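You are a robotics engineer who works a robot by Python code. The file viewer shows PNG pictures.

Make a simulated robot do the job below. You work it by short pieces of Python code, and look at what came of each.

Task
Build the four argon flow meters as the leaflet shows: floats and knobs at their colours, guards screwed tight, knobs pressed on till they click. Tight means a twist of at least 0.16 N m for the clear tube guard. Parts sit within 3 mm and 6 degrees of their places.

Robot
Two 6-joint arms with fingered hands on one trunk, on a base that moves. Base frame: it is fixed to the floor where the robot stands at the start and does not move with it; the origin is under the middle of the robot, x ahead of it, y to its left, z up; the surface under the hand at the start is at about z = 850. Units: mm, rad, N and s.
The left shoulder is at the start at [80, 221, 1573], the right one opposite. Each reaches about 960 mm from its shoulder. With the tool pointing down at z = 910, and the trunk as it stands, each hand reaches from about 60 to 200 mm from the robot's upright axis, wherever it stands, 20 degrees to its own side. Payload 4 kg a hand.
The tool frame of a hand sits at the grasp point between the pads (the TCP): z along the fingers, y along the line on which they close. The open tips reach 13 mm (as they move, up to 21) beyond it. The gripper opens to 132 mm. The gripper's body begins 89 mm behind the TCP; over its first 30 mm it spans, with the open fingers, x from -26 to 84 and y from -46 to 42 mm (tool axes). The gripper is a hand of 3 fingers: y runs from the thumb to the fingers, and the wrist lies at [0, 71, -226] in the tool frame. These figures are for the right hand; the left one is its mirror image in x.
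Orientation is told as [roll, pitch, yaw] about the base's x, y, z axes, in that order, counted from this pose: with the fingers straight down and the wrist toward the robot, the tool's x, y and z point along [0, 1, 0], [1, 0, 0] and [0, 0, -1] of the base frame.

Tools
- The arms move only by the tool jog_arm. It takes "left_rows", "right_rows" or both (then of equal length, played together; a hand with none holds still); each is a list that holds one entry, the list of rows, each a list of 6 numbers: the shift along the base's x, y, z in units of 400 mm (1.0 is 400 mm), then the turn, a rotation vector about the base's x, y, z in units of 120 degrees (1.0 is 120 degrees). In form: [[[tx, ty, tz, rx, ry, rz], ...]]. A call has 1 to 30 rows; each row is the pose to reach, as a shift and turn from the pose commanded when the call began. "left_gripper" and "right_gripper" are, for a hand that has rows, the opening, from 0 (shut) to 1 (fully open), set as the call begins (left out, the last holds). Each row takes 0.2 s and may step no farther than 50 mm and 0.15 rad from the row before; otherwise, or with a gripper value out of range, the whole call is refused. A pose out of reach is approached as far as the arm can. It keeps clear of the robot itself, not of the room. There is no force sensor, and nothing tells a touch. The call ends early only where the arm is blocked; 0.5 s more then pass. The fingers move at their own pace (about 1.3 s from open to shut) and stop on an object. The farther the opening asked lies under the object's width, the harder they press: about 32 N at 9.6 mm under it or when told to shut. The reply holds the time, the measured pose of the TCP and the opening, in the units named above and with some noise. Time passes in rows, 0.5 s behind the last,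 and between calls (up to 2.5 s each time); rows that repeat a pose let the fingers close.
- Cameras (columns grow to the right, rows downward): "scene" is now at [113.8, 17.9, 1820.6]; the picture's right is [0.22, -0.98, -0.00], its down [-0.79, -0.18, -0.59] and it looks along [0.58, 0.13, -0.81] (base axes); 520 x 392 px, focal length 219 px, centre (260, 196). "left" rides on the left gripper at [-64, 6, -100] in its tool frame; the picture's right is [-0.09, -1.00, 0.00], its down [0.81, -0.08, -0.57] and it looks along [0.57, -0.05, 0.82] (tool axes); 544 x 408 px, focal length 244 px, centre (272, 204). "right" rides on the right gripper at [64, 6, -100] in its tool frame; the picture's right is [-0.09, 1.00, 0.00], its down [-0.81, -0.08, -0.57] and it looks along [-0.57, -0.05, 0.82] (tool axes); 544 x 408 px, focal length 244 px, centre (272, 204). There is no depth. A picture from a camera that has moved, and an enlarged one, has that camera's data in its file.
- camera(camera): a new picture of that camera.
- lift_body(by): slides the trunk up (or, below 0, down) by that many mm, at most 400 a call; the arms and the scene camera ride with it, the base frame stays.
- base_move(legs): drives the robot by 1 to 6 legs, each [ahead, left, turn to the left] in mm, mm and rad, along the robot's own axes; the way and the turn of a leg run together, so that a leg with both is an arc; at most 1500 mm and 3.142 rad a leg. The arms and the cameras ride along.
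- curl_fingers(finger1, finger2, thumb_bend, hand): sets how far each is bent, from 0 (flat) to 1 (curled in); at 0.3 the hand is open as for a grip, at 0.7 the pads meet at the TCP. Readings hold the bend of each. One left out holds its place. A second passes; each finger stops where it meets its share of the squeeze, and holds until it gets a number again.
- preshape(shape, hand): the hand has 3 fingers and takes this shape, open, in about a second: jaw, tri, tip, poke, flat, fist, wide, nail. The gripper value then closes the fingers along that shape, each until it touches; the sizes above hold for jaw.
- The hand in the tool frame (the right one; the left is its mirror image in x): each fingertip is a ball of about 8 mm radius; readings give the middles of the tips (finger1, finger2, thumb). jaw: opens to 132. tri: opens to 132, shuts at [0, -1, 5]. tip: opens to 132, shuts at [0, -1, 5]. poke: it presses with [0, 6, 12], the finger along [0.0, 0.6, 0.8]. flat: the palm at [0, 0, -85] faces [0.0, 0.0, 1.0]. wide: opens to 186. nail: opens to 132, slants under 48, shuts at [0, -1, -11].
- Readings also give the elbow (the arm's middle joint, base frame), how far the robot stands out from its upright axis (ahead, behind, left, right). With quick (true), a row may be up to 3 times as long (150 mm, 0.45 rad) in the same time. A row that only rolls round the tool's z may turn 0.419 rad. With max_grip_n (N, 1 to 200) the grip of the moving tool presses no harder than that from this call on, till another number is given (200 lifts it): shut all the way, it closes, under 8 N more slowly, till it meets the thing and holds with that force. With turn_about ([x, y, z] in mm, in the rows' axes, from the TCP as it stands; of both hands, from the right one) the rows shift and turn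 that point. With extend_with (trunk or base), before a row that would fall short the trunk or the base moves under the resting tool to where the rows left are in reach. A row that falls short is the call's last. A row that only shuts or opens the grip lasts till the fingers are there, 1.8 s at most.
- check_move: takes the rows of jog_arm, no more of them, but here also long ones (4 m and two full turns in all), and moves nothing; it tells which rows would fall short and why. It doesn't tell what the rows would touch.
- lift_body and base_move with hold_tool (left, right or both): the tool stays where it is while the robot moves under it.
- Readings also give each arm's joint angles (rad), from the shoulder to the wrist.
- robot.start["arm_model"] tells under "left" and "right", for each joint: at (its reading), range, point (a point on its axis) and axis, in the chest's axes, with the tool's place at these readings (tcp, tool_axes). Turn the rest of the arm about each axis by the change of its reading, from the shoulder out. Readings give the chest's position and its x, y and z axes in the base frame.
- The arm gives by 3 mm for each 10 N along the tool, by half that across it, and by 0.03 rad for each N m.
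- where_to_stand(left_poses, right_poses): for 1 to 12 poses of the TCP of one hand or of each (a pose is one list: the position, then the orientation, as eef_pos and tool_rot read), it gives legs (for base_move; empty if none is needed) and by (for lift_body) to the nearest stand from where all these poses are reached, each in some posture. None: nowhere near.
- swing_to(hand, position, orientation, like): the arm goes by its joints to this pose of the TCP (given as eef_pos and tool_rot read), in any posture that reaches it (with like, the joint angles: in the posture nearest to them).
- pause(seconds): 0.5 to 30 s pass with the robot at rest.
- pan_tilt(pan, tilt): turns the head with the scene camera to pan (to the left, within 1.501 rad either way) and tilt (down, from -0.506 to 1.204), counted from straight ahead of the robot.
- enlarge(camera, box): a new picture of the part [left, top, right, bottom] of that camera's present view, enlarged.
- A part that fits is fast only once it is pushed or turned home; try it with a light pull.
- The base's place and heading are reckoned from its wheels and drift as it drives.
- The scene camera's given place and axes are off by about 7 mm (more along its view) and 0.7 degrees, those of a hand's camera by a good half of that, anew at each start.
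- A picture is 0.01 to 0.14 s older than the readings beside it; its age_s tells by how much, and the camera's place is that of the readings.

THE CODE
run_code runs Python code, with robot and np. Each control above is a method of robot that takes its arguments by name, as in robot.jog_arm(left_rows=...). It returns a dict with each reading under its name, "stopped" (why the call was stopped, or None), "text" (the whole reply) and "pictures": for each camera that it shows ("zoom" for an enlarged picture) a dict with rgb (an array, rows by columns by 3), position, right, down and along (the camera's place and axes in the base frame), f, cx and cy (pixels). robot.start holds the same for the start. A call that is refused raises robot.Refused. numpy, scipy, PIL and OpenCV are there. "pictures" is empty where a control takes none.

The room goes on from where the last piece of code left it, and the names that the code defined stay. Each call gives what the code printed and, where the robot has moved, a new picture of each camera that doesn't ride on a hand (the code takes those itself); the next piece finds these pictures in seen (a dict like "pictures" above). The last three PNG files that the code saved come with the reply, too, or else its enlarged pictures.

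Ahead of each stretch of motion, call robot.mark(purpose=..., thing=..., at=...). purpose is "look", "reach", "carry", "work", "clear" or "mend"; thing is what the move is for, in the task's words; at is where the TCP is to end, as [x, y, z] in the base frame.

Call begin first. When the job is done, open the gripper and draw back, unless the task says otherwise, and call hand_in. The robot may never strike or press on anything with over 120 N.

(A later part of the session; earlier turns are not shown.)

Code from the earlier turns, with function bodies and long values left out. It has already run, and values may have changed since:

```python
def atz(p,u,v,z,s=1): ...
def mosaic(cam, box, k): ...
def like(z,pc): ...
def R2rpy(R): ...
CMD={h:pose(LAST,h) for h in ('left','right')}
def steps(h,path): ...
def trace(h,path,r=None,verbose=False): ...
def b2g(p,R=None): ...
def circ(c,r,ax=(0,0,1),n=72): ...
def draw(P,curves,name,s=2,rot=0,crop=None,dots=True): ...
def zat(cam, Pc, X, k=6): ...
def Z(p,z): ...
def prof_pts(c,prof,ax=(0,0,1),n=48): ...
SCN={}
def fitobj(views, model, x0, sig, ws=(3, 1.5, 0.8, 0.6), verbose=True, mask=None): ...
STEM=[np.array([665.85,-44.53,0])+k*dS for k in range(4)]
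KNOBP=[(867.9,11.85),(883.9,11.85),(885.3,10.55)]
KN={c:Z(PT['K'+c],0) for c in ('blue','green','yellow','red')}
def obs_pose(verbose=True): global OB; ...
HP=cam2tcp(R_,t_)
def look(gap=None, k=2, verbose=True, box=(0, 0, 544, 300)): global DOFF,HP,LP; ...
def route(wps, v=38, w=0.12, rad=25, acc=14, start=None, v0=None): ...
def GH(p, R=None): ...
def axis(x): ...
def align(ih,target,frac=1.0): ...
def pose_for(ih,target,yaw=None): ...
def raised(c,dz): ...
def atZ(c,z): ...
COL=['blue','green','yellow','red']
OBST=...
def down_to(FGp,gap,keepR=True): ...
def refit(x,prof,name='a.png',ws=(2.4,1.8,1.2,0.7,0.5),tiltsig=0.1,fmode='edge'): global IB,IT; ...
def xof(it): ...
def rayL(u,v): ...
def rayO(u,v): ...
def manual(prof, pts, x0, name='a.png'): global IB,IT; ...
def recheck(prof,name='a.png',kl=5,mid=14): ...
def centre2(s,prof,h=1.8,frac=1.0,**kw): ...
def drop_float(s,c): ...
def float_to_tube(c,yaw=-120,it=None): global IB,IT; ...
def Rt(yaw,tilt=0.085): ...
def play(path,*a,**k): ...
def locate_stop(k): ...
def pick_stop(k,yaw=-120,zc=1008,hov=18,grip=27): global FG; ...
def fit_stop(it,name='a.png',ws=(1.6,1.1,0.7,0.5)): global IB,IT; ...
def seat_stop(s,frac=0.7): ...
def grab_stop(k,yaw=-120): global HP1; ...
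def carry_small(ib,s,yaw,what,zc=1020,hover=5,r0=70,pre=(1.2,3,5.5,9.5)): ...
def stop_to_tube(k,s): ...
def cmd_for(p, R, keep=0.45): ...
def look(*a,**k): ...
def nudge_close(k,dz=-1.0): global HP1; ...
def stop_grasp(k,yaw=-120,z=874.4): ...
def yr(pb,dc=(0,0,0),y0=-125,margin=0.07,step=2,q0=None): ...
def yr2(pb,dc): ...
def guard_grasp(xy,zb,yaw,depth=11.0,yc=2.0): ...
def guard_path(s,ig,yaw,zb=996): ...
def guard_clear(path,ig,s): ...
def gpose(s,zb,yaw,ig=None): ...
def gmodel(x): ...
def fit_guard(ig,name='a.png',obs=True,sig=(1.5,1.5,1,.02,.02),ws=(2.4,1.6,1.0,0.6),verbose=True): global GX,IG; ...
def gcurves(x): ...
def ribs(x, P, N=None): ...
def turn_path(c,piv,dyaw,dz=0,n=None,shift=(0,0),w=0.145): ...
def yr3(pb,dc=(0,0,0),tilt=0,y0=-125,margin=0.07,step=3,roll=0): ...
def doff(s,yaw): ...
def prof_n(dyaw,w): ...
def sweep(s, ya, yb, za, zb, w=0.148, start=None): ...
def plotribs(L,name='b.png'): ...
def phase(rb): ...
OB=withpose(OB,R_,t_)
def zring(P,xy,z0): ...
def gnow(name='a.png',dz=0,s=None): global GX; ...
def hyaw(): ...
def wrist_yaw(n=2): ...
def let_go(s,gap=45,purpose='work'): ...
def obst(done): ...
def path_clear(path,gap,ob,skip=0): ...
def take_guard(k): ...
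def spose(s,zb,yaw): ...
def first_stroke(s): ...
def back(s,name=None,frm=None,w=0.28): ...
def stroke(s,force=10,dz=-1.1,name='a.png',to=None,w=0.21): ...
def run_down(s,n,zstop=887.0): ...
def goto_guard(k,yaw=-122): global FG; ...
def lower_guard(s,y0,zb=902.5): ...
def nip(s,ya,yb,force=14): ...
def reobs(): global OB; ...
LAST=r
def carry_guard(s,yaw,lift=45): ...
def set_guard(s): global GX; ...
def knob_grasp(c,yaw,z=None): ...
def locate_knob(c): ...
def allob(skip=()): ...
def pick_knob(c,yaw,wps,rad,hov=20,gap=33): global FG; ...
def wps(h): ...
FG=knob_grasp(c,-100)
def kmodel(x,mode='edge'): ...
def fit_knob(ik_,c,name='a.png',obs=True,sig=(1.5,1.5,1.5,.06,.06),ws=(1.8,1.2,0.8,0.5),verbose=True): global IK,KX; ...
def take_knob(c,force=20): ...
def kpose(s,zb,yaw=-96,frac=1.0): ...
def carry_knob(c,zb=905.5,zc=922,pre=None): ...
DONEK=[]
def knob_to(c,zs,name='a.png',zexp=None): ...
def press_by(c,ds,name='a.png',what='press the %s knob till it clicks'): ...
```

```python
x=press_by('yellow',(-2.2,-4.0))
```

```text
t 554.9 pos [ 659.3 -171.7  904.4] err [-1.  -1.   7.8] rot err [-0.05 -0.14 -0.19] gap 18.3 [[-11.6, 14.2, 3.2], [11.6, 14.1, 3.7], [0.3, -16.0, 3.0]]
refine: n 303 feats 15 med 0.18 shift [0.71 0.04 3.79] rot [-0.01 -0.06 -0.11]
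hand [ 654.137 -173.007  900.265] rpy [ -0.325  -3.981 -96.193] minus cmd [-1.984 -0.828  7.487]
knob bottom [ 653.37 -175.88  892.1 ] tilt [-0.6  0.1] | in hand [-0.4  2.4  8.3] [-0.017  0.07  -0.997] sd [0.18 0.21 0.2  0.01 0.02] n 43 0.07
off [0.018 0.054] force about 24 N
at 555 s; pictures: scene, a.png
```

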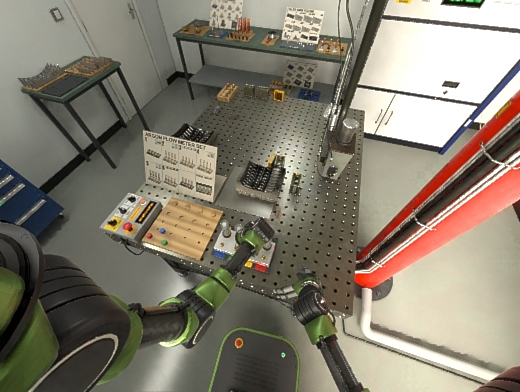

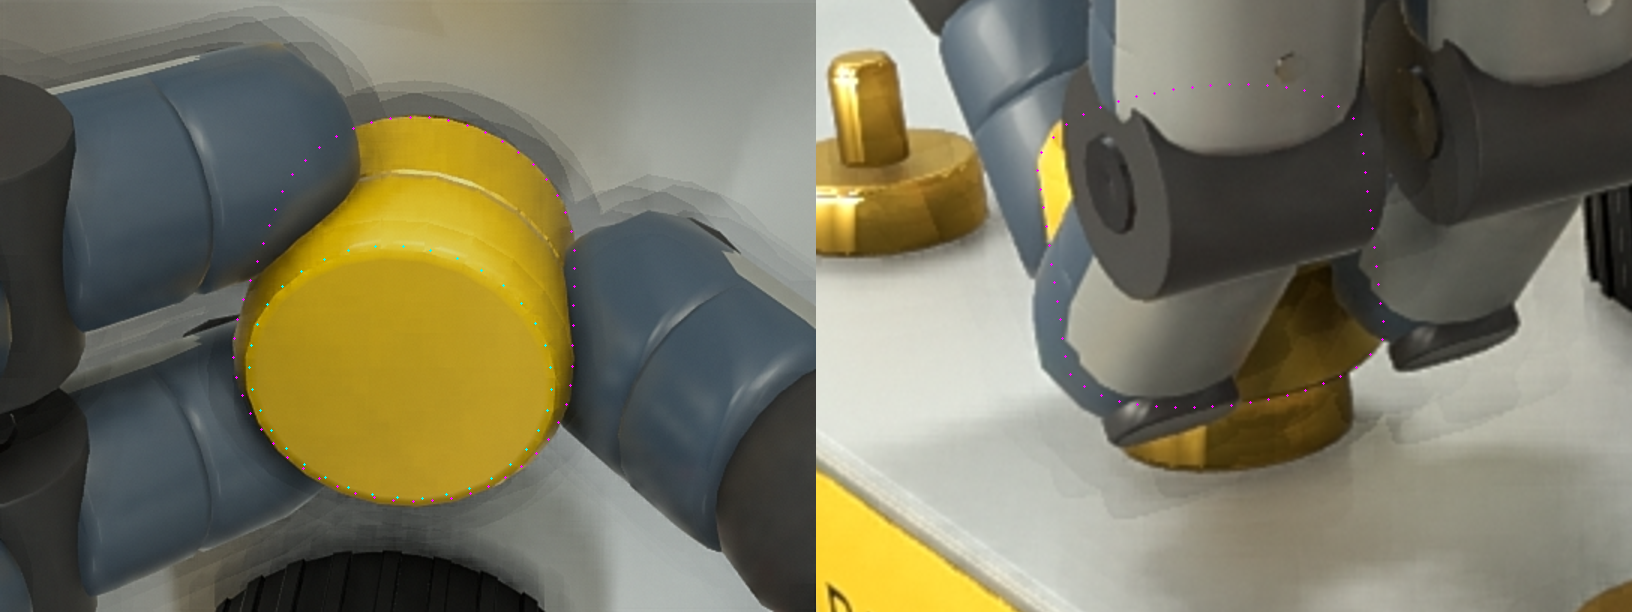

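```python
x=press_by('yellow',(3,6.5,9,10.8),what='light pull on the %s knob')
```

```text
t 556.1 pos [ 658.  -171.1  906.2] err [-2.3 -0.4 -1.2] rot err [-0.03  0.09 -0.15] gap 17.3 [[-12.0, 15.6, 5.5], [11.4, 15.6, 5.2], [0.5, -14.8, 3.0]]
refine: n 311 feats 16 med 0.18 shift [ 0.98 -0.27 -0.9 ] rot [ 0.04  0.15 -0.1 ]
hand [ 653.73  -172.586  902.43 ] rpy [ -0.678  -4.035 -96.115] minus cmd [-2.391 -0.407 -1.148]
knob bottom [ 653.14 -175.9   892.35] tilt [-0.  -0.9] | in hand [-0.1  2.6 10.3] [-0.01   0.086 -0.996] sd [0.19 0.21 0.2  0.01 0.02] n 41 0.09
off [-0.213  0.033] force about -5 N
at 556 s; pictures: scene, a.png
```

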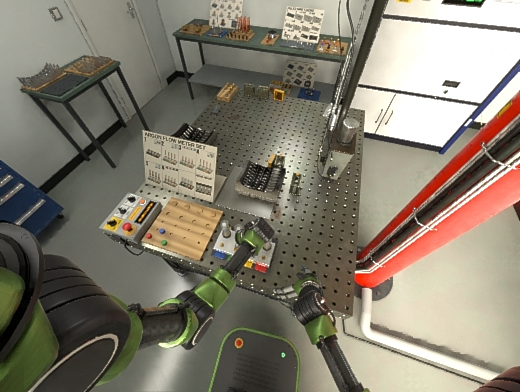

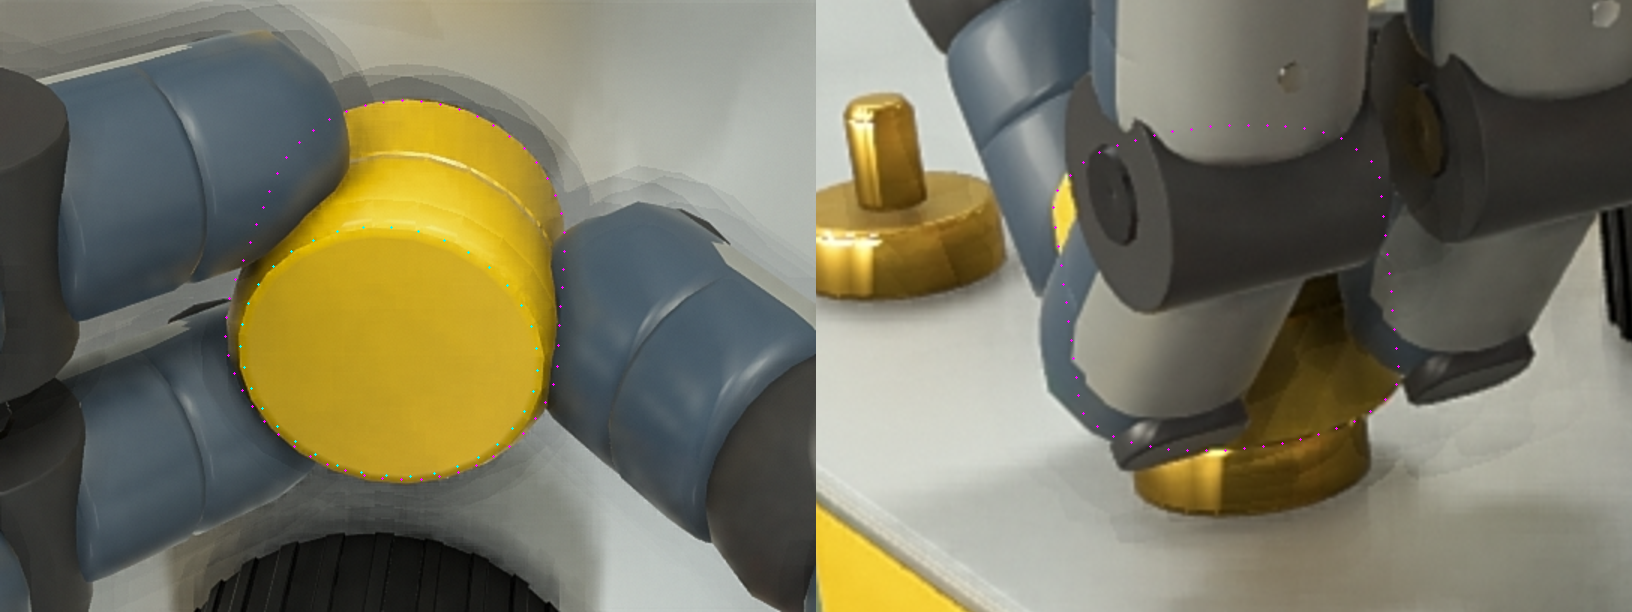

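```python
def free_knob(c,gap=31):
    s=COL.index(c); z0=HP[0][2]; kx=KX.copy()
    robot.mark(purpose='clear',thing='%s knob'%c,at=CMD['left'][0].tolist())
    play([CMD['left']],grip=gap,show=False); look(verbose=False); obs_pose(False)
    print('hand sprang up %.2f mm -> pull %.1f N'%(HP[0][2]-z0,(HP[0][2]-z0)/0.3))
    x=fit_knob((HP[1].T@(kx[:3]-HP[0]),HP[1].T@axis(kx)),c,sig=(1,1,1,.04,.04)); print('off',x[:2]-STEM[s][:2]); DONEK.append(s); return x
x=free_knob('yellow')
```

```text
hand sprang up 1.67 mm -> pull 5.6 N
knob bottom [ 653.04 -176.05  892.42] tilt [ 0.1 -0.1] | in hand [ 0.1  2.6 11.9] [-0.01   0.07  -0.997] sd [0.13 0.13 0.17 0.01 0.01] n 60 0.06
off [-0.311 -0.124]
at 557 s; pictures: scene, a.png
```

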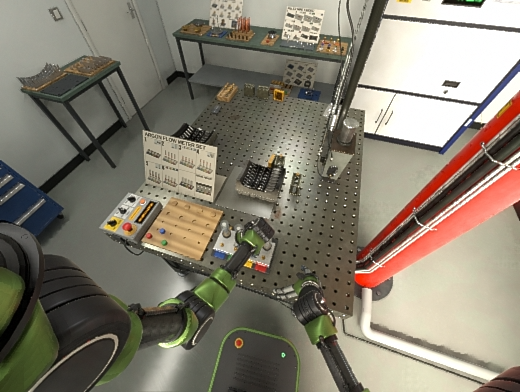

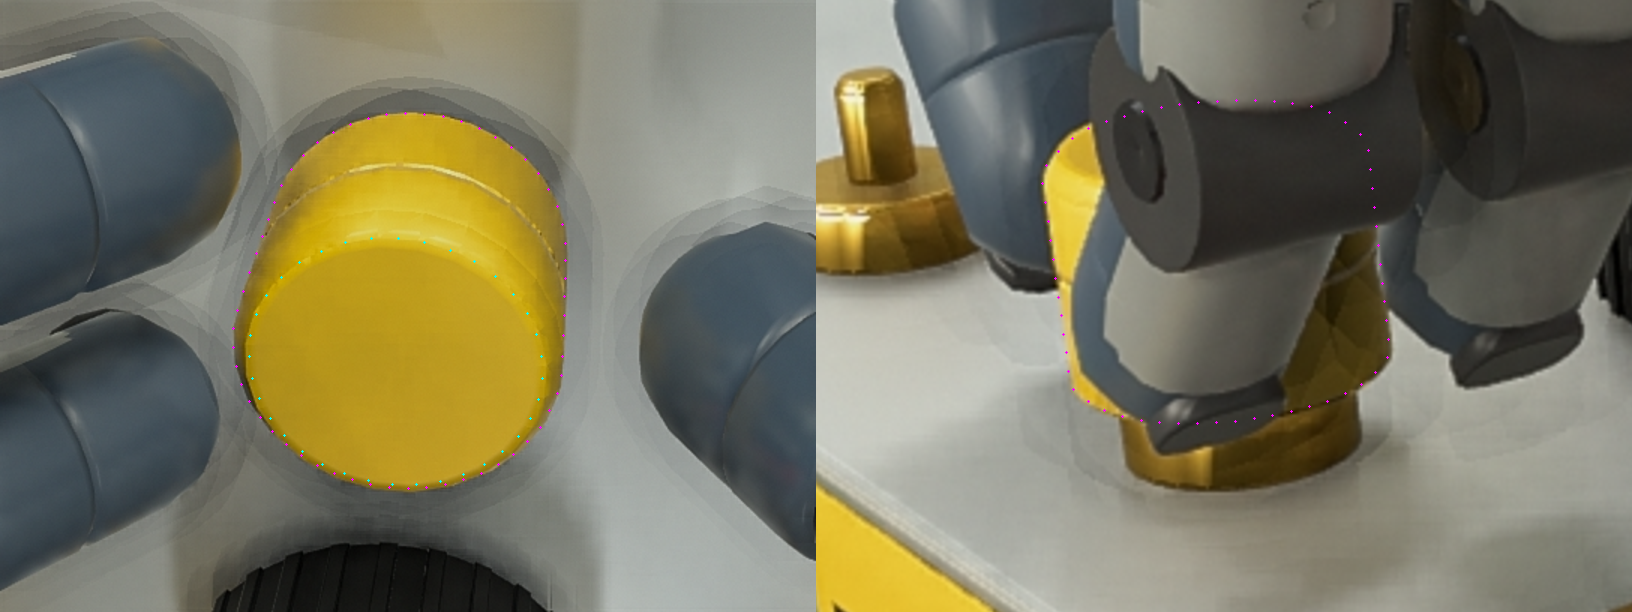

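```python
def kob():
    ob=allob(); ob.update({'st%d'%k:(STEM[k],(12 if k in DONEK else 3),(910.2 if k in DONEK else 900.7)) for k in range(4)}); return ob
def pick_knob(c,yaw,hov=20,gap=31,zc=931):
    global FG
    FG=knob_grasp(c,yaw); g=GH(*FG); h=raised(g,hov); a=CMD['left']
    w1=atZ(a,zc); w1=(w1[0]+np.array([-1.5,0,0]),w1[1]); d=(w1[0]-h[0])[:2]; d/=np.linalg.norm(d)
    w2=(np.array([*(h[0][:2]+d*18),h[0][2]+16]),h[1])
    path=route([w1,w2,h],rad=[11,30],v=44,w=0.14,acc=14,v0=9); pc=path_clear(path,gap,kob(),skip=1); print(len(path),trace('left',path),pc,steps('left',path))
    assert pc[1]>2.5
    robot.mark(purpose='reach',thing='%s knob'%c,at=g[0].tolist())
    play(path,grip=gap); look(); zl=locate_knob(c); FG=knob_grasp(c,yaw); print('hover error',HP[0]-FG[0]-[0,0,hov])
    P,_=mosaic('left',[0,0,544,408],2); P=like(P,LP); draw(P,[circ(Z(KN[c],885.3),10.55)],'b.png',1.2); return P
PK2=pick_knob('green',-104)
print(take_knob('green'))
```

```text
13 (np.float64(0.32), array([ 0.619,  0.138,  1.281, -0.551, -0.933, -2.208])) ('st2', 2.7, array([ 653., -170.,  918.])) (np.float64(42.80666075001703), 0.01744760150777915)
t 561.0 pos [624.7 229.4 904.2] err [-2.8  0.3  1.3] rot err [-0.13  0.21 -0.2 ] gap 31.6 [[-12.3, 22.6, 4.5], [11.7, 24.7, 5.1], [0.2, -24.5, 3.9]]
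refine: n 54 feats 2 med 0.13 shift [0.8  1.01 0.05] rot [ 0.08 -0.01 -0.05]
hand [623.428 229.665 899.095] rpy [  -0.111    0.057 -104.138] minus cmd [-1.368  1.867 -0.005]
fitobj: nothing seen
knob off [0. 0.]
hover error [ 0.932  2.267 -0.305]
t 562.2 pos [625.3 228.  883.9] err [-1.8 -0.1  0.8] rot err [-0.13  0.21 -0.2 ] gap 31.6 [[-12.3, 22.6, 4.5], [11.7, 24.7, 5.1], [0.2, -24.5, 3.9]]
refine: n 58 feats 2 med 0.13 shift [ 0.95  0.81 -0.7 ] rot [ 0.08  0.04 -0.08]
hand [621.951 227.526 878.72 ] rpy [  -0.195    0.046 -104.185] minus cmd [-2.425  0.749 -0.517]
grasp error [-0.545  0.129 -0.68 ] tool [-0.558  0.009  0.682]
t 564.1 pos [625.1 227.7 883.4] err [-2.  -0.4  0.3] rot err [-0.13  0.21 -0.2 ] gap 0.2 [[-11.8, 6.1, 5.4], [13.0, 3.6, 5.1], [-0.1, -3.5, 4.0]]
refine: n 39 feats 1 med 0.1 shift [ 0.84  0.77 -0.98] rot [0. 0. 0.]
hand [621.837 227.364 878.254] rpy [  -0.138   -0.007 -104.101] minus cmd [-2.539  0.587 -0.983]
fitobj: nothing seen
knob bottom [621.66 223.85 867.92] tilt [ 0.2 -0.9] | in hand [ 0.7  3.4 10.3] [ 0.005  0.015 -1.   ] sd [0.13 0.13 0.17 0.01 0.01] n 60 0.06
True
at 564 s; pictures: scene, b.png, a.png
```

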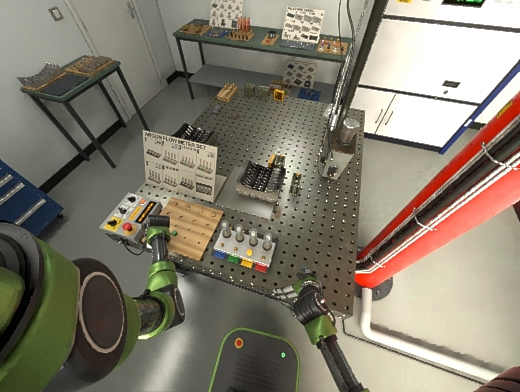

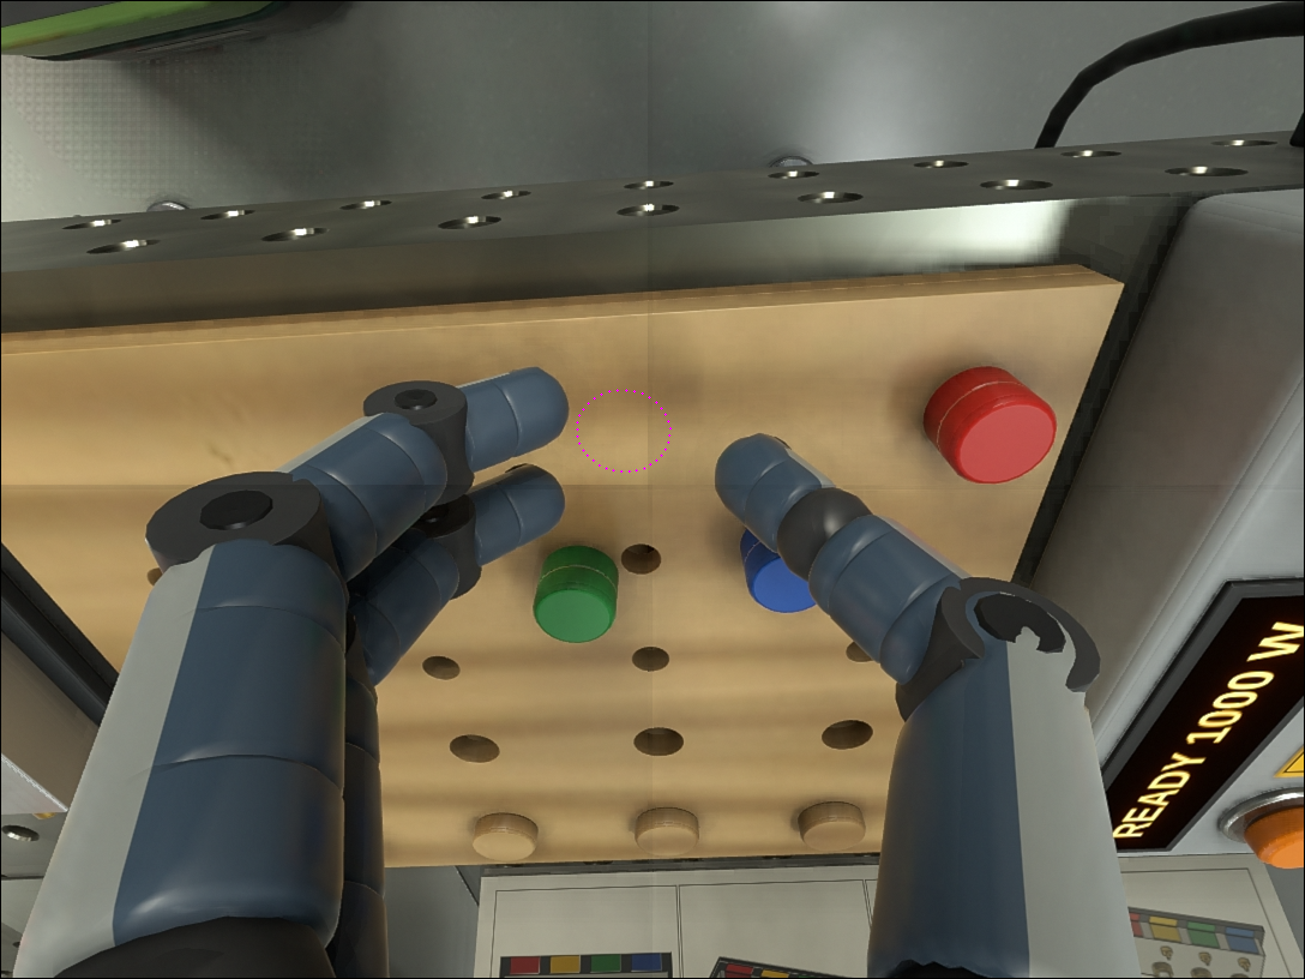

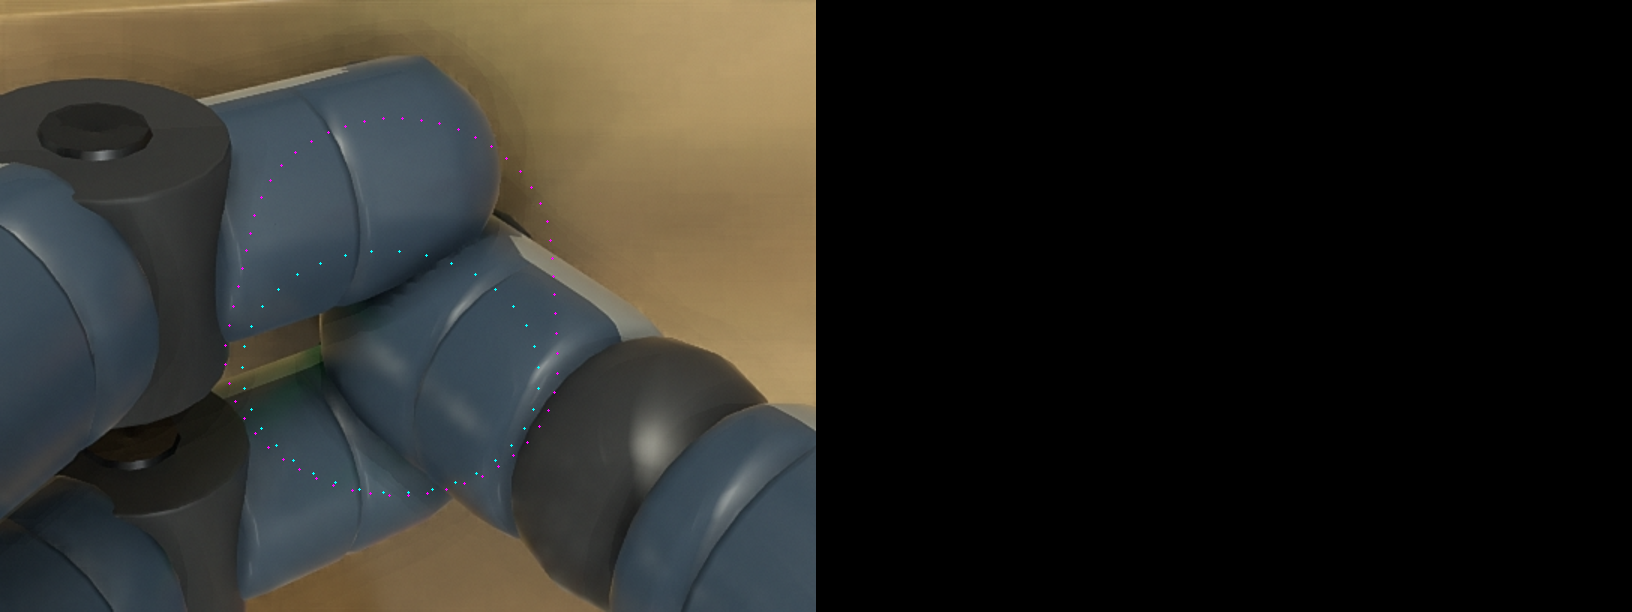

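```python
g0=atz(PK2,574/1.2,612/1.2,885.3); print('green top from the hover picture',g0)
P,_=mosaic('left',[0,0,544,408],2); P=like(P,LP)
for c,p in (('green',g0),('blue',KN['blue']),('red',KN['red'])):
    x=fitobj([(PK2,None)],lambda x:[('hull',prof_pts([x[0],x[1],0],KNOBP),'c:'+c)],p[:2],[3,3],ws=(3,2,1.2,.7)); print(c,x,x-KN[c][:2])
    if c=='green': GN=Z(x,0)
draw(P,[circ(Z(GN,885.3),10.55),circ(Z(KN['blue'],885.3),10.55),circ(Z(KN['red'],885.3),10.55)],'a.png',1.2)
z=robot.enlarge(camera='scene',box=[120,185,290,313])['pictures']['zoom']; draw(z,[],'b.png',2.5)
obs_pose(False); zo=zat('right',OB,Z(STEM[2],915),4); draw(zo,[],'c.png',2,180)
```

```text
green top from the hover picture [675.758 200.138 885.3  ]
fit [677.92 199.56] sd [0.13 0.11] n 40 med 0.14
green [677.922 199.562] [ 56.637 -25.045]
fit [674.71 262.21] sd [0.25 0.19] n 15 med 0.14
blue [674.713 262.212] [0.111 0.967]
fit [638.13 310.95] sd [0.11 0.11] n 40 med 0.12
red [638.131 310.946] [ 0.014 -0.036]
at 564 s; pictures: a.png, b.png, c.png
```

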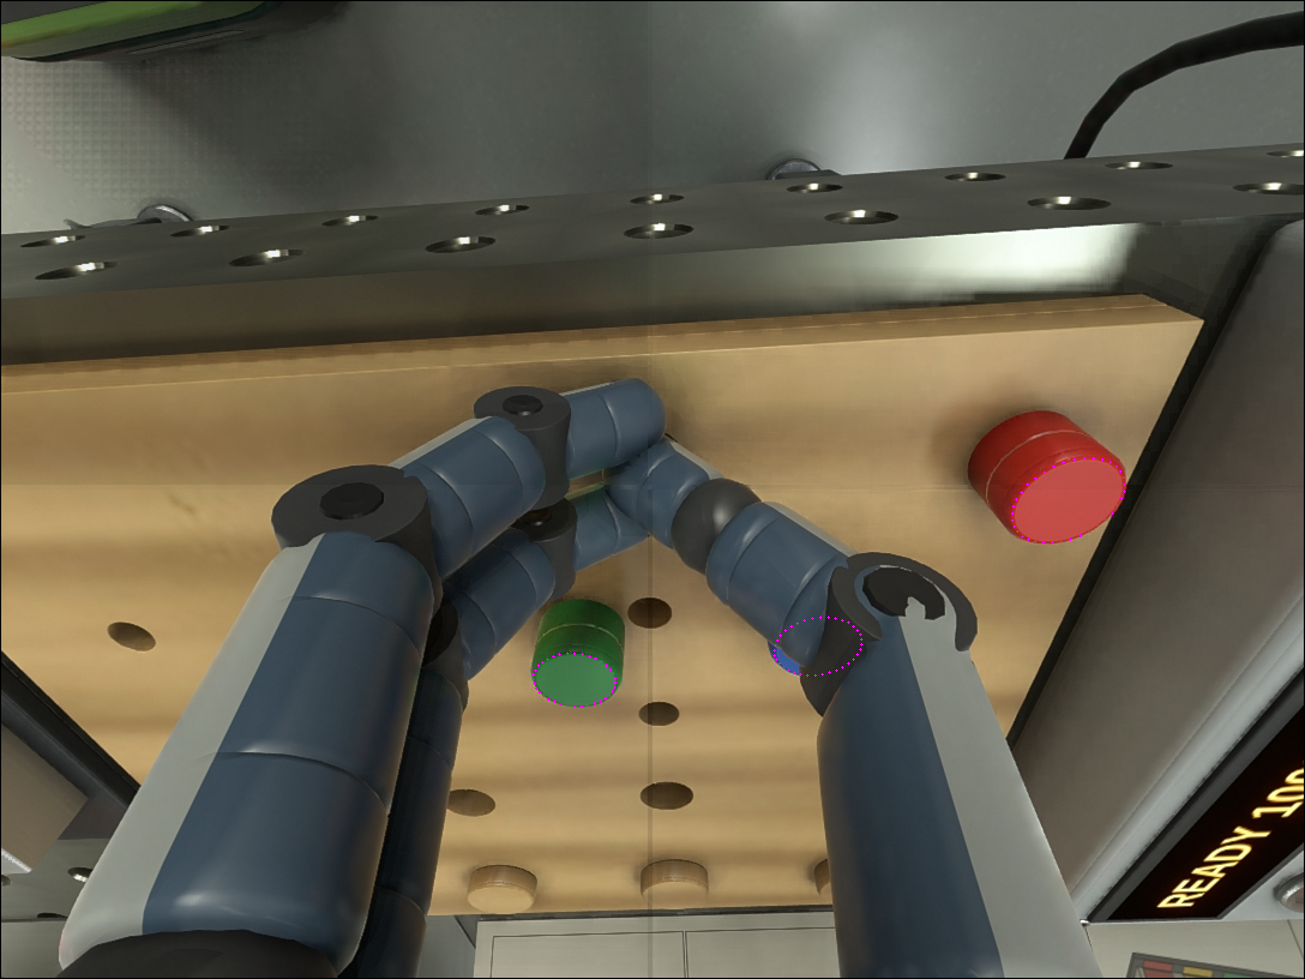

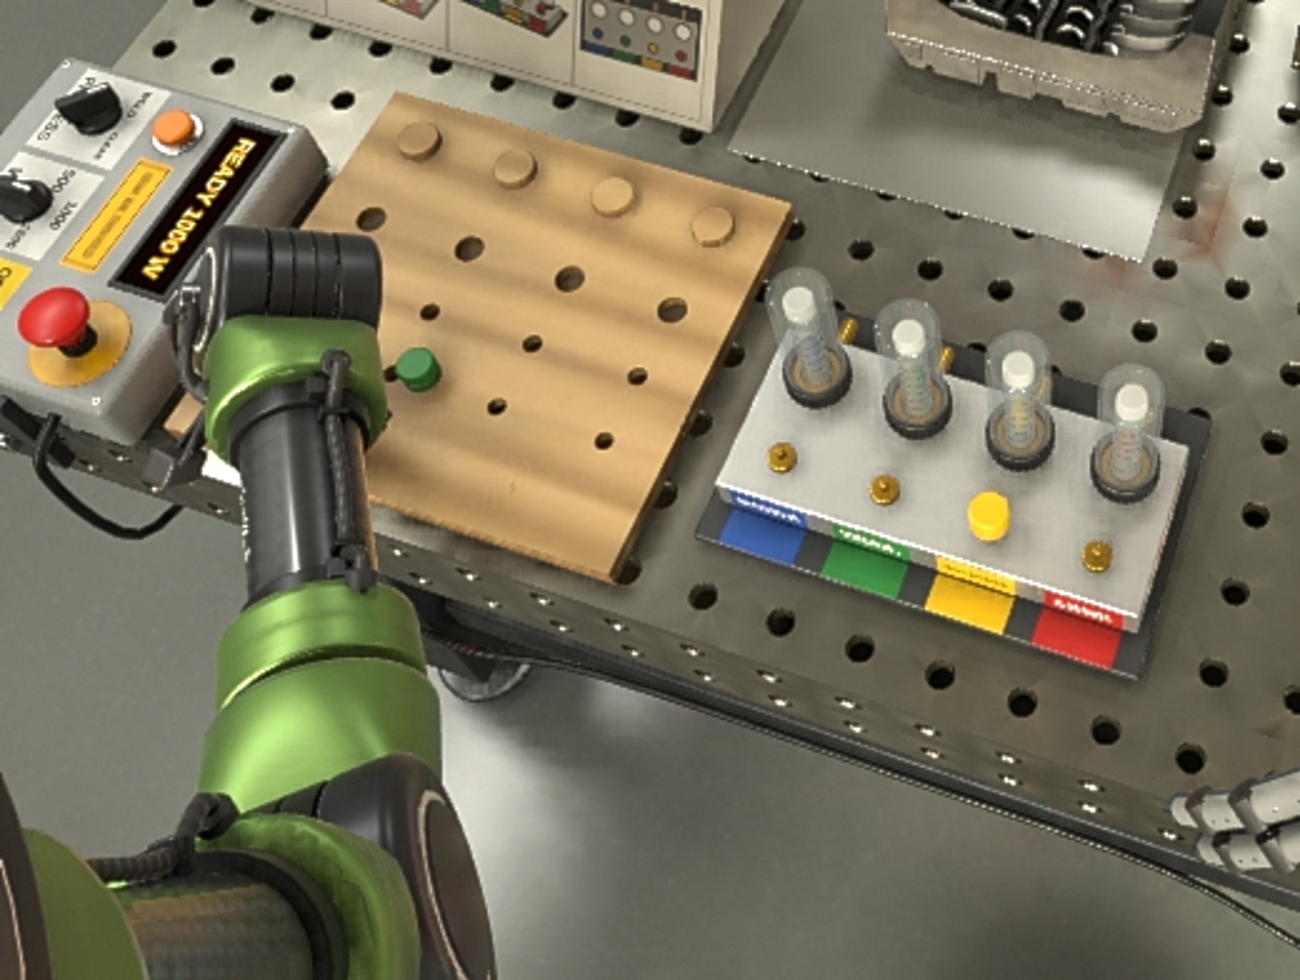

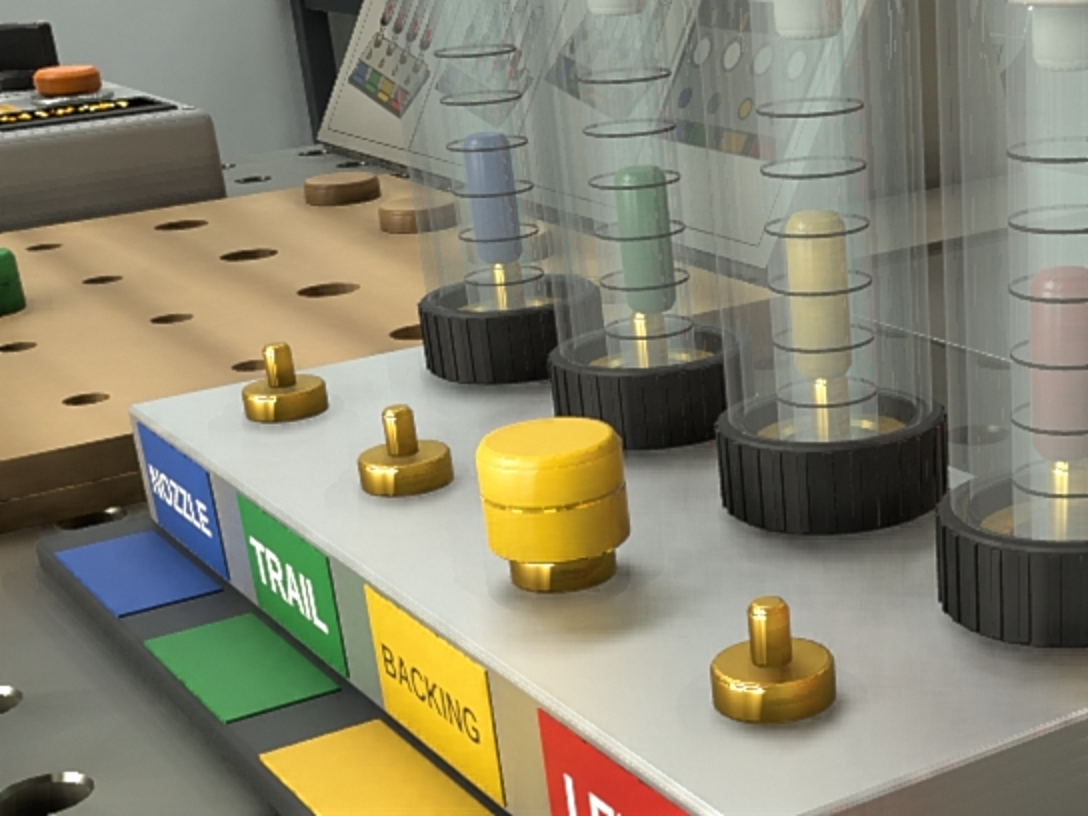

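```python
KN['green']=GN; OBST['kgreen']=(GN,11.85,885.3); SCN['kgreen']=('hull',prof_pts(GN,KNOBP),SCN['kblue'][2])
def locate_knob(c):
    zl=zat('left',LP,Z(KN[c],877),3.5); fitobj.n=0
    x=fitobj([(zl,(*HP,LAST['left_finger_gap']))],lambda x:[('hull',prof_pts([x[0],x[1],0],[(h,r+x[2]) for h,r in KNOBP]),'c:'+c)],[*KN[c][:2],0],[1.5,1.5,.1],ws=(2,1.2,.7))
    locate_knob.ok=fitobj.n>=22 and fitobj.med<0.25
    print('knob off',x[:2]-KN[c][:2],'seen',locate_knob.ok)
    if locate_knob.ok: KN[c]=Z(x,0)
    return zl
def take_knob(c,force=20):
    e=down_to(FG,31); locate_knob(c); e=HP[0]-knob_grasp(c,np.degrees(R2rpy(FG[1])[2]))[0]; et=HP[1].T@e; print('error before closing',et)
    if not locate_knob.ok or abs(et[0])>1.3 or abs(et[1])>2 or HP[0][2]>881: return False
    SCN.pop('k'+c); OBST.pop('k'+c)
    robot.mark(purpose='reach',thing='%s knob (close on it)'%c,at=CMD['left'][0].tolist())
    play([CMD['left']],grip=0,force=force); look()
    fit_knob((HP[1].T@(Z(KN[c],868.3)-HP[0]),HP[1].T@np.array([0,0,1.])),c,obs=False,sig=(1.5,1.5,0.5,.06,.06)); return 14<LAST['left_finger_gap']<22
c='green'; FG=knob_grasp(c,-108); g=GH(*FG); h=raised(g,21); a=CMD['left']
path=route([atZ(a,905),h],rad=[16],v=30,acc=12); pc=path_clear(path,31,kob(),skip=1); print(len(path),trace('left',path),pc); assert pc[1]>3
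robot.mark(purpose='mend',thing='green knob (found at a new place)',at=g[0].tolist())
play(path,grip=31); look(); zl=locate_knob(c); FG=knob_grasp(c,-108); print('hover error',HP[0]-FG[0]-[0,0,21])
draw(zl,[circ(Z(KN[c],885.3),10.55)],'b.png',1.5)
if locate_knob.ok: print(take_knob(c))
```

```text
6 (np.float64(0.8), array([ 0.508,  0.231,  1.164, -0.58 , -0.935, -2.149])) ('kgreen', 7.2, array([667., 208., 901.]))
t 566.3 pos [682.9 204.1 905.3] err [-1.5 -0.1  1.4] rot err [0.13 0.02 0.02] gap 30.6 [[-12.1, 24.1, 5.4], [12.1, 22.6, 6.0], [-0.6, -23.9, 3.7]]
refine: n 174 feats 5 med 0.1 shift [0.15 1.03 0.5 ] rot [ 0.06  0.16 -0.07]
hand [678.553 203.375 901.291] rpy [  -0.204    0.108 -108.12 ] minus cmd [-3.071  0.714  1.191]
fit [677.48 199.45  -0.02] sd [0.1  0.11 0.06] n 32 med 0.05
knob off [-0.439 -0.108] seen True
hover error [-0.333  1.222  0.891]
t 567.6 pos [683.1 203.1 883. ] err [-1.2 -0.5  0.5] rot err [ 0.2   0.06 -0.09] gap 30.6 [[-12.1, 24.1, 5.4], [12.1, 22.6, 6.0], [-0.6, -23.9, 3.7]]
refine: n 148 feats 5 med 0.1 shift [0.54 1.04 0.46] rot [ 0.1   0.12 -0.15]
hand [679.152 202.5   879.372] rpy [  -0.15     0.161 -108.154] minus cmd [-2.381  0.448  0.673]
grasp error [ 0.266  0.347 -0.028] tool [ 0.145 -0.412  0.029]
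fit [677.51 199.51  -0.01] sd [0.11 0.1  0.06] n 35 med 0.06
knob off [0.028 0.058] seen True
error before closing [ 0.137 -0.349  0.029]
t 569.0 pos [683.  203.4 882.9] err [-1.3 -0.2  0.4] rot err [ 0.18  0.   -0.04] gap 19.0 [[-11.6, 14.8, 5.3], [12.4, 14.0, 4.3], [0.5, -16.6, 2.4]]
refine: n 111 feats 4 med 0.08 shift [0.2  1.23 0.23] rot [ 0.14  0.02 -0.19]
hand [678.891 202.912 879.191] rpy [  -0.065    0.23  -108.197] minus cmd [-2.642  0.86   0.491]
knob bottom [677.68 200.52 868.68] tilt [-2.7 -2.2] | in hand [-0.4  2.7 10.5] [-0.034  0.048 -0.998] sd [0.34 0.28 0.4  0.02 0.02] n 32 0.18
True
at 569 s; pictures: scene, b.png, a.png
```

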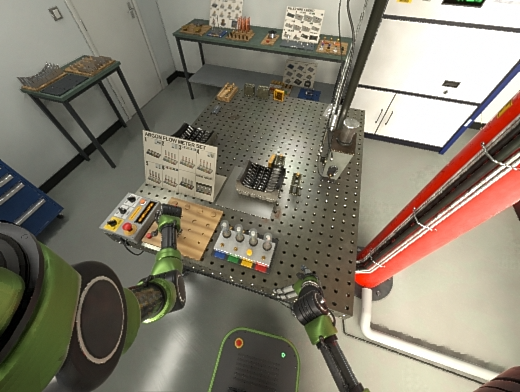

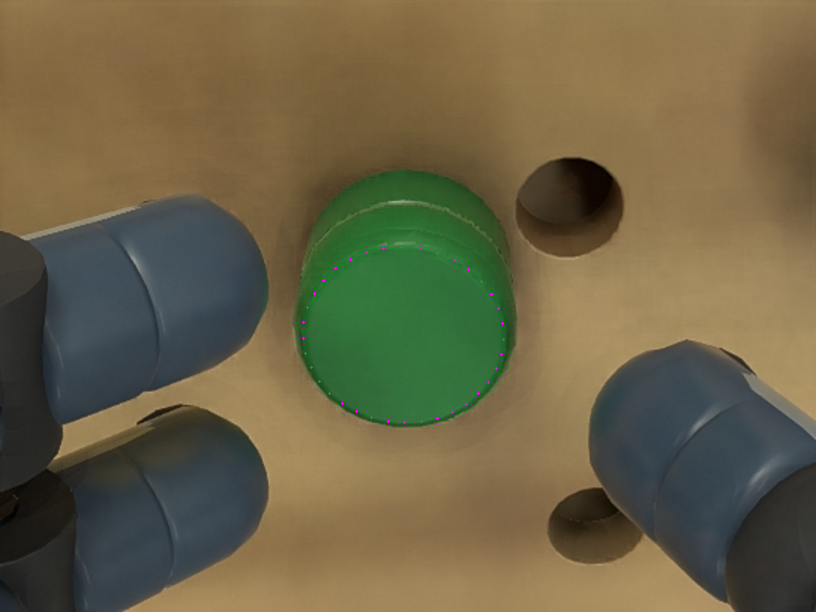

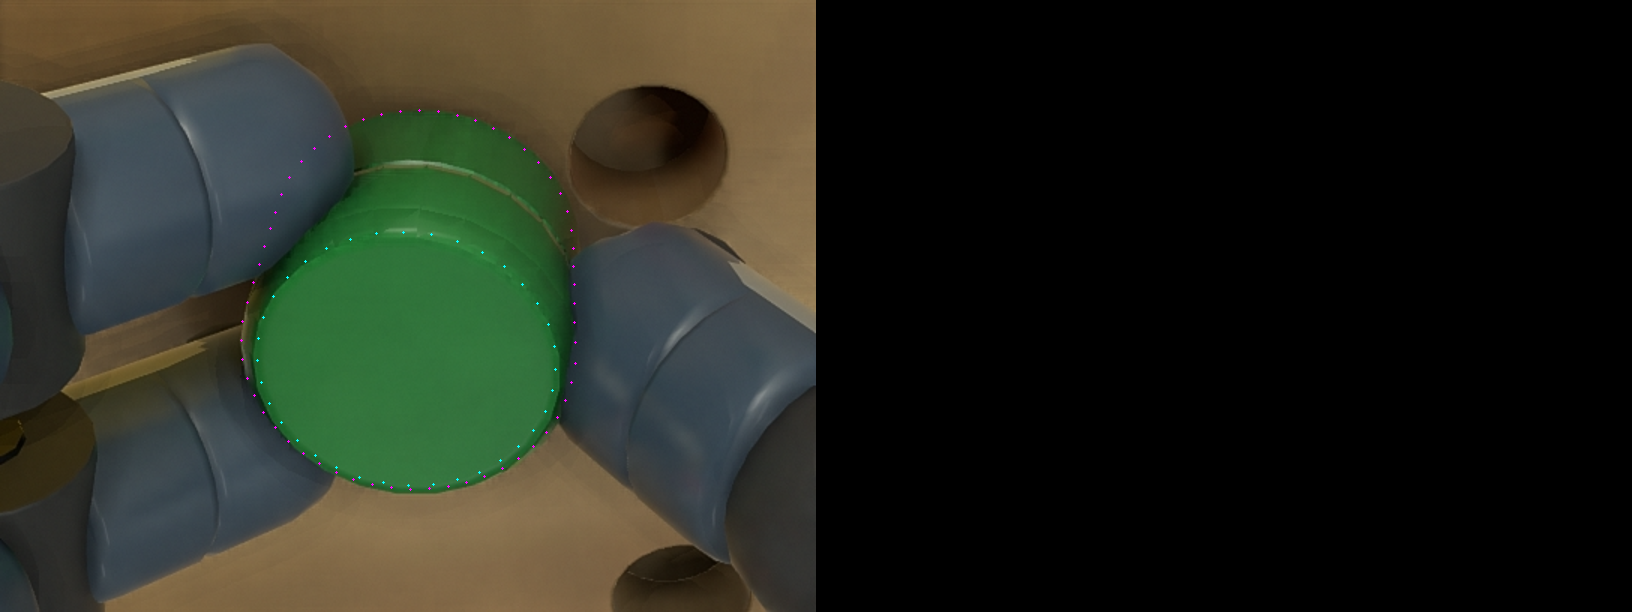

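```python
a_=np.array([-0.015,0.058,-1]); IK=(IK[0],a_/np.linalg.norm(a_))
x=carry_knob('green')
```

```text
11 (np.float64(0.42), array([-0.198,  0.077,  1.418, -0.635, -1.582, -1.459])) ('st0', 15.5, array([658., -66., 927.])) (np.float64(43.988315755344246), 0.04112332700375179)
[[ 680.  680.  678.  675.  671.  668.  664.  660.  659.  661.  662.]
 [ 200.  198.  175.  131.   87.   43.   -1.  -45.  -82. -103. -110.]
 [ 874.  895.  920.  921.  920.  920.  919.  918.  915.  909.  905.]]
t 572.3 pos [ 664.8 -103.3  920.8] err [-1.9  1.8  1.5] rot err [-0.28  0.14 -0.04] gap 19.0 [[-11.6, 14.8, 5.3], [12.4, 14.0, 4.3], [0.5, -16.6, 2.4]]
refine: n 267 feats 13 med 0.17 shift [0.36 0.73 0.12] rot [-0.03  0.04 -0.04]
hand [ 660.018 -105.768  915.428] rpy [ -0.951  -3.515 -96.023] minus cmd [-2.767  0.843 -0.09 ]
knob bottom [ 658.98 -108.63  905.57] tilt [-0.5 -0.2] | in hand [-0.6  2.3 10. ] [-0.025  0.066 -0.998] sd [0.23 0.2  0.19 0.01 0.01] n 40 0.09
off [-0.616  1.598]
at 572 s; pictures: scene, a.png
```

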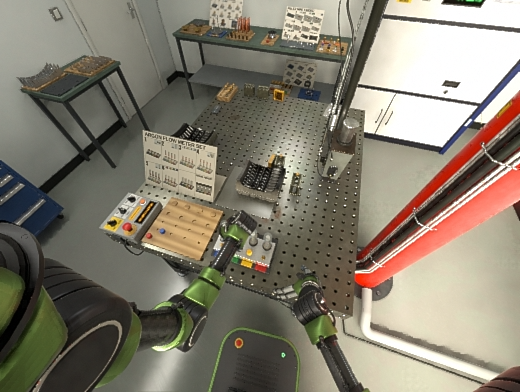

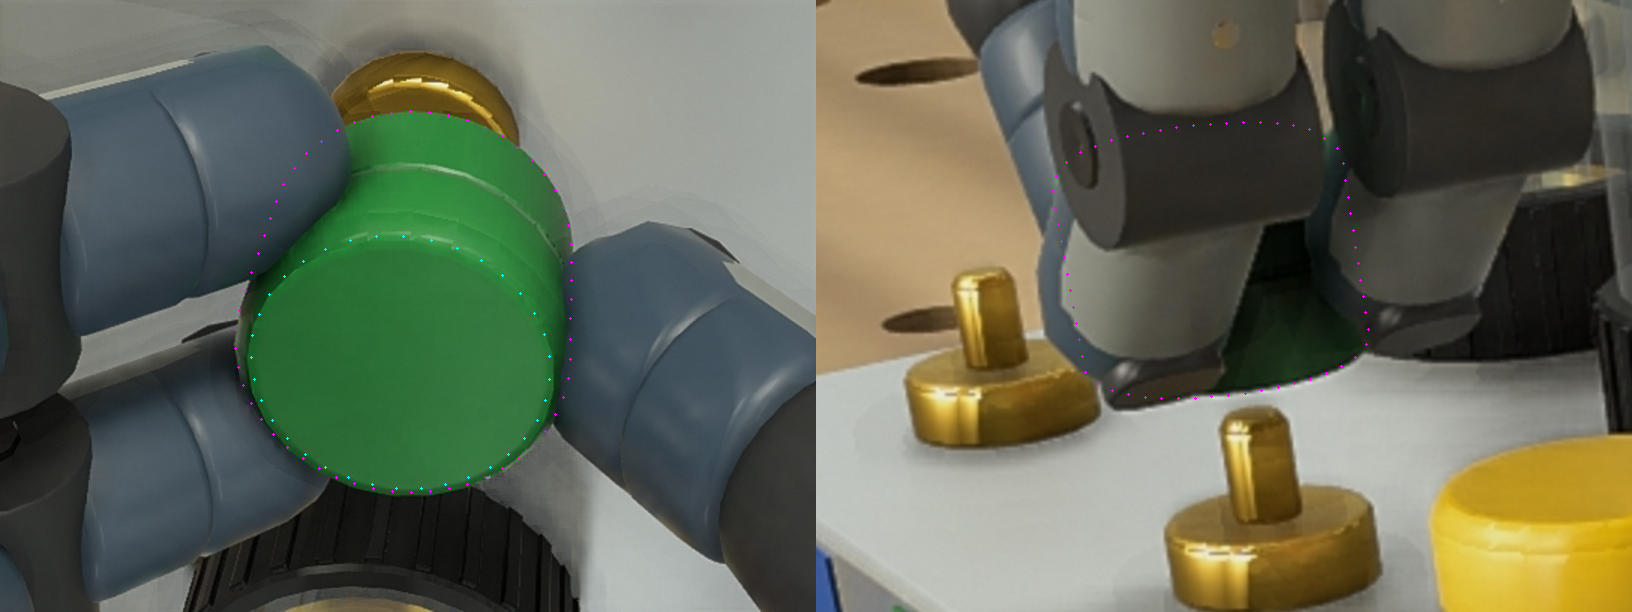

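```python
x=knob_to('green',(904.2,902.5,900.5,898,895.5))
if x[2]<896.3 and np.linalg.norm(x[:2]-STEM[1][:2])<0.8:
    d=(x[2]-892.2)+9.2-max(0,look.off[2]-0.3); x=press_by('green',[-d*u for u in (0.25,0.55,0.82,1)],name='b.png')
```

```text
t 573.7 pos [ 665.2 -106.   910.6] err [-1.9  0.   1.6] rot err [-0.24  0.19 -0.01] gap 18.3 [[-12.2, 14.4, 3.5], [12.4, 14.0, 4.3], [-0.9, -16.0, 3.0]]
refine: n 203 feats 9 med 0.18 shift [-0.08  0.59  0.63] rot [-0.03  0.09 -0.01]
hand [ 660.259 -107.158  906.04 ] rpy [ -1.503  -3.709 -95.996] minus cmd [-2.969  0.332  0.822]
knob bottom [ 659.08 -109.9   896.08] tilt [0.4 1.1] | in hand [-0.6  2.2 10.1] [-0.022  0.045 -0.999] sd [0.22 0.19 0.19 0.01 0.01] n 43 0.07
off [-0.524  0.325]
t 574.8 pos [ 665.2 -106.4  905.9] err [-1.9 -0.4  9.4] rot err [-0.16 -0.16 -0.05] gap 19.0 [[-12.2, 14.4, 3.5], [12.4, 14.0, 4.3], [-0.4, -15.8, 1.6]]
refine: n 124 feats 7 med 0.2 shift [ 0.38 -0.28  2.89] rot [ 0.29 -0.08 -0.1 ]
hand [ 660.686 -107.394  899.577] rpy [ -1.219  -3.345 -96.078] minus cmd [-2.541  0.095  6.917]
knob bottom [ 659.15 -110.11  891.89] tilt [-0.6  0.7] | in hand [-1.1  2.4  7.9] [-0.033  0.047 -0.998] sd [0.23 0.19 0.22 0.01 0.01] n 41 0.07
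off [-0.454  0.116] force about 22 N
at 575 s; pictures: scene, a.png, b.png
```

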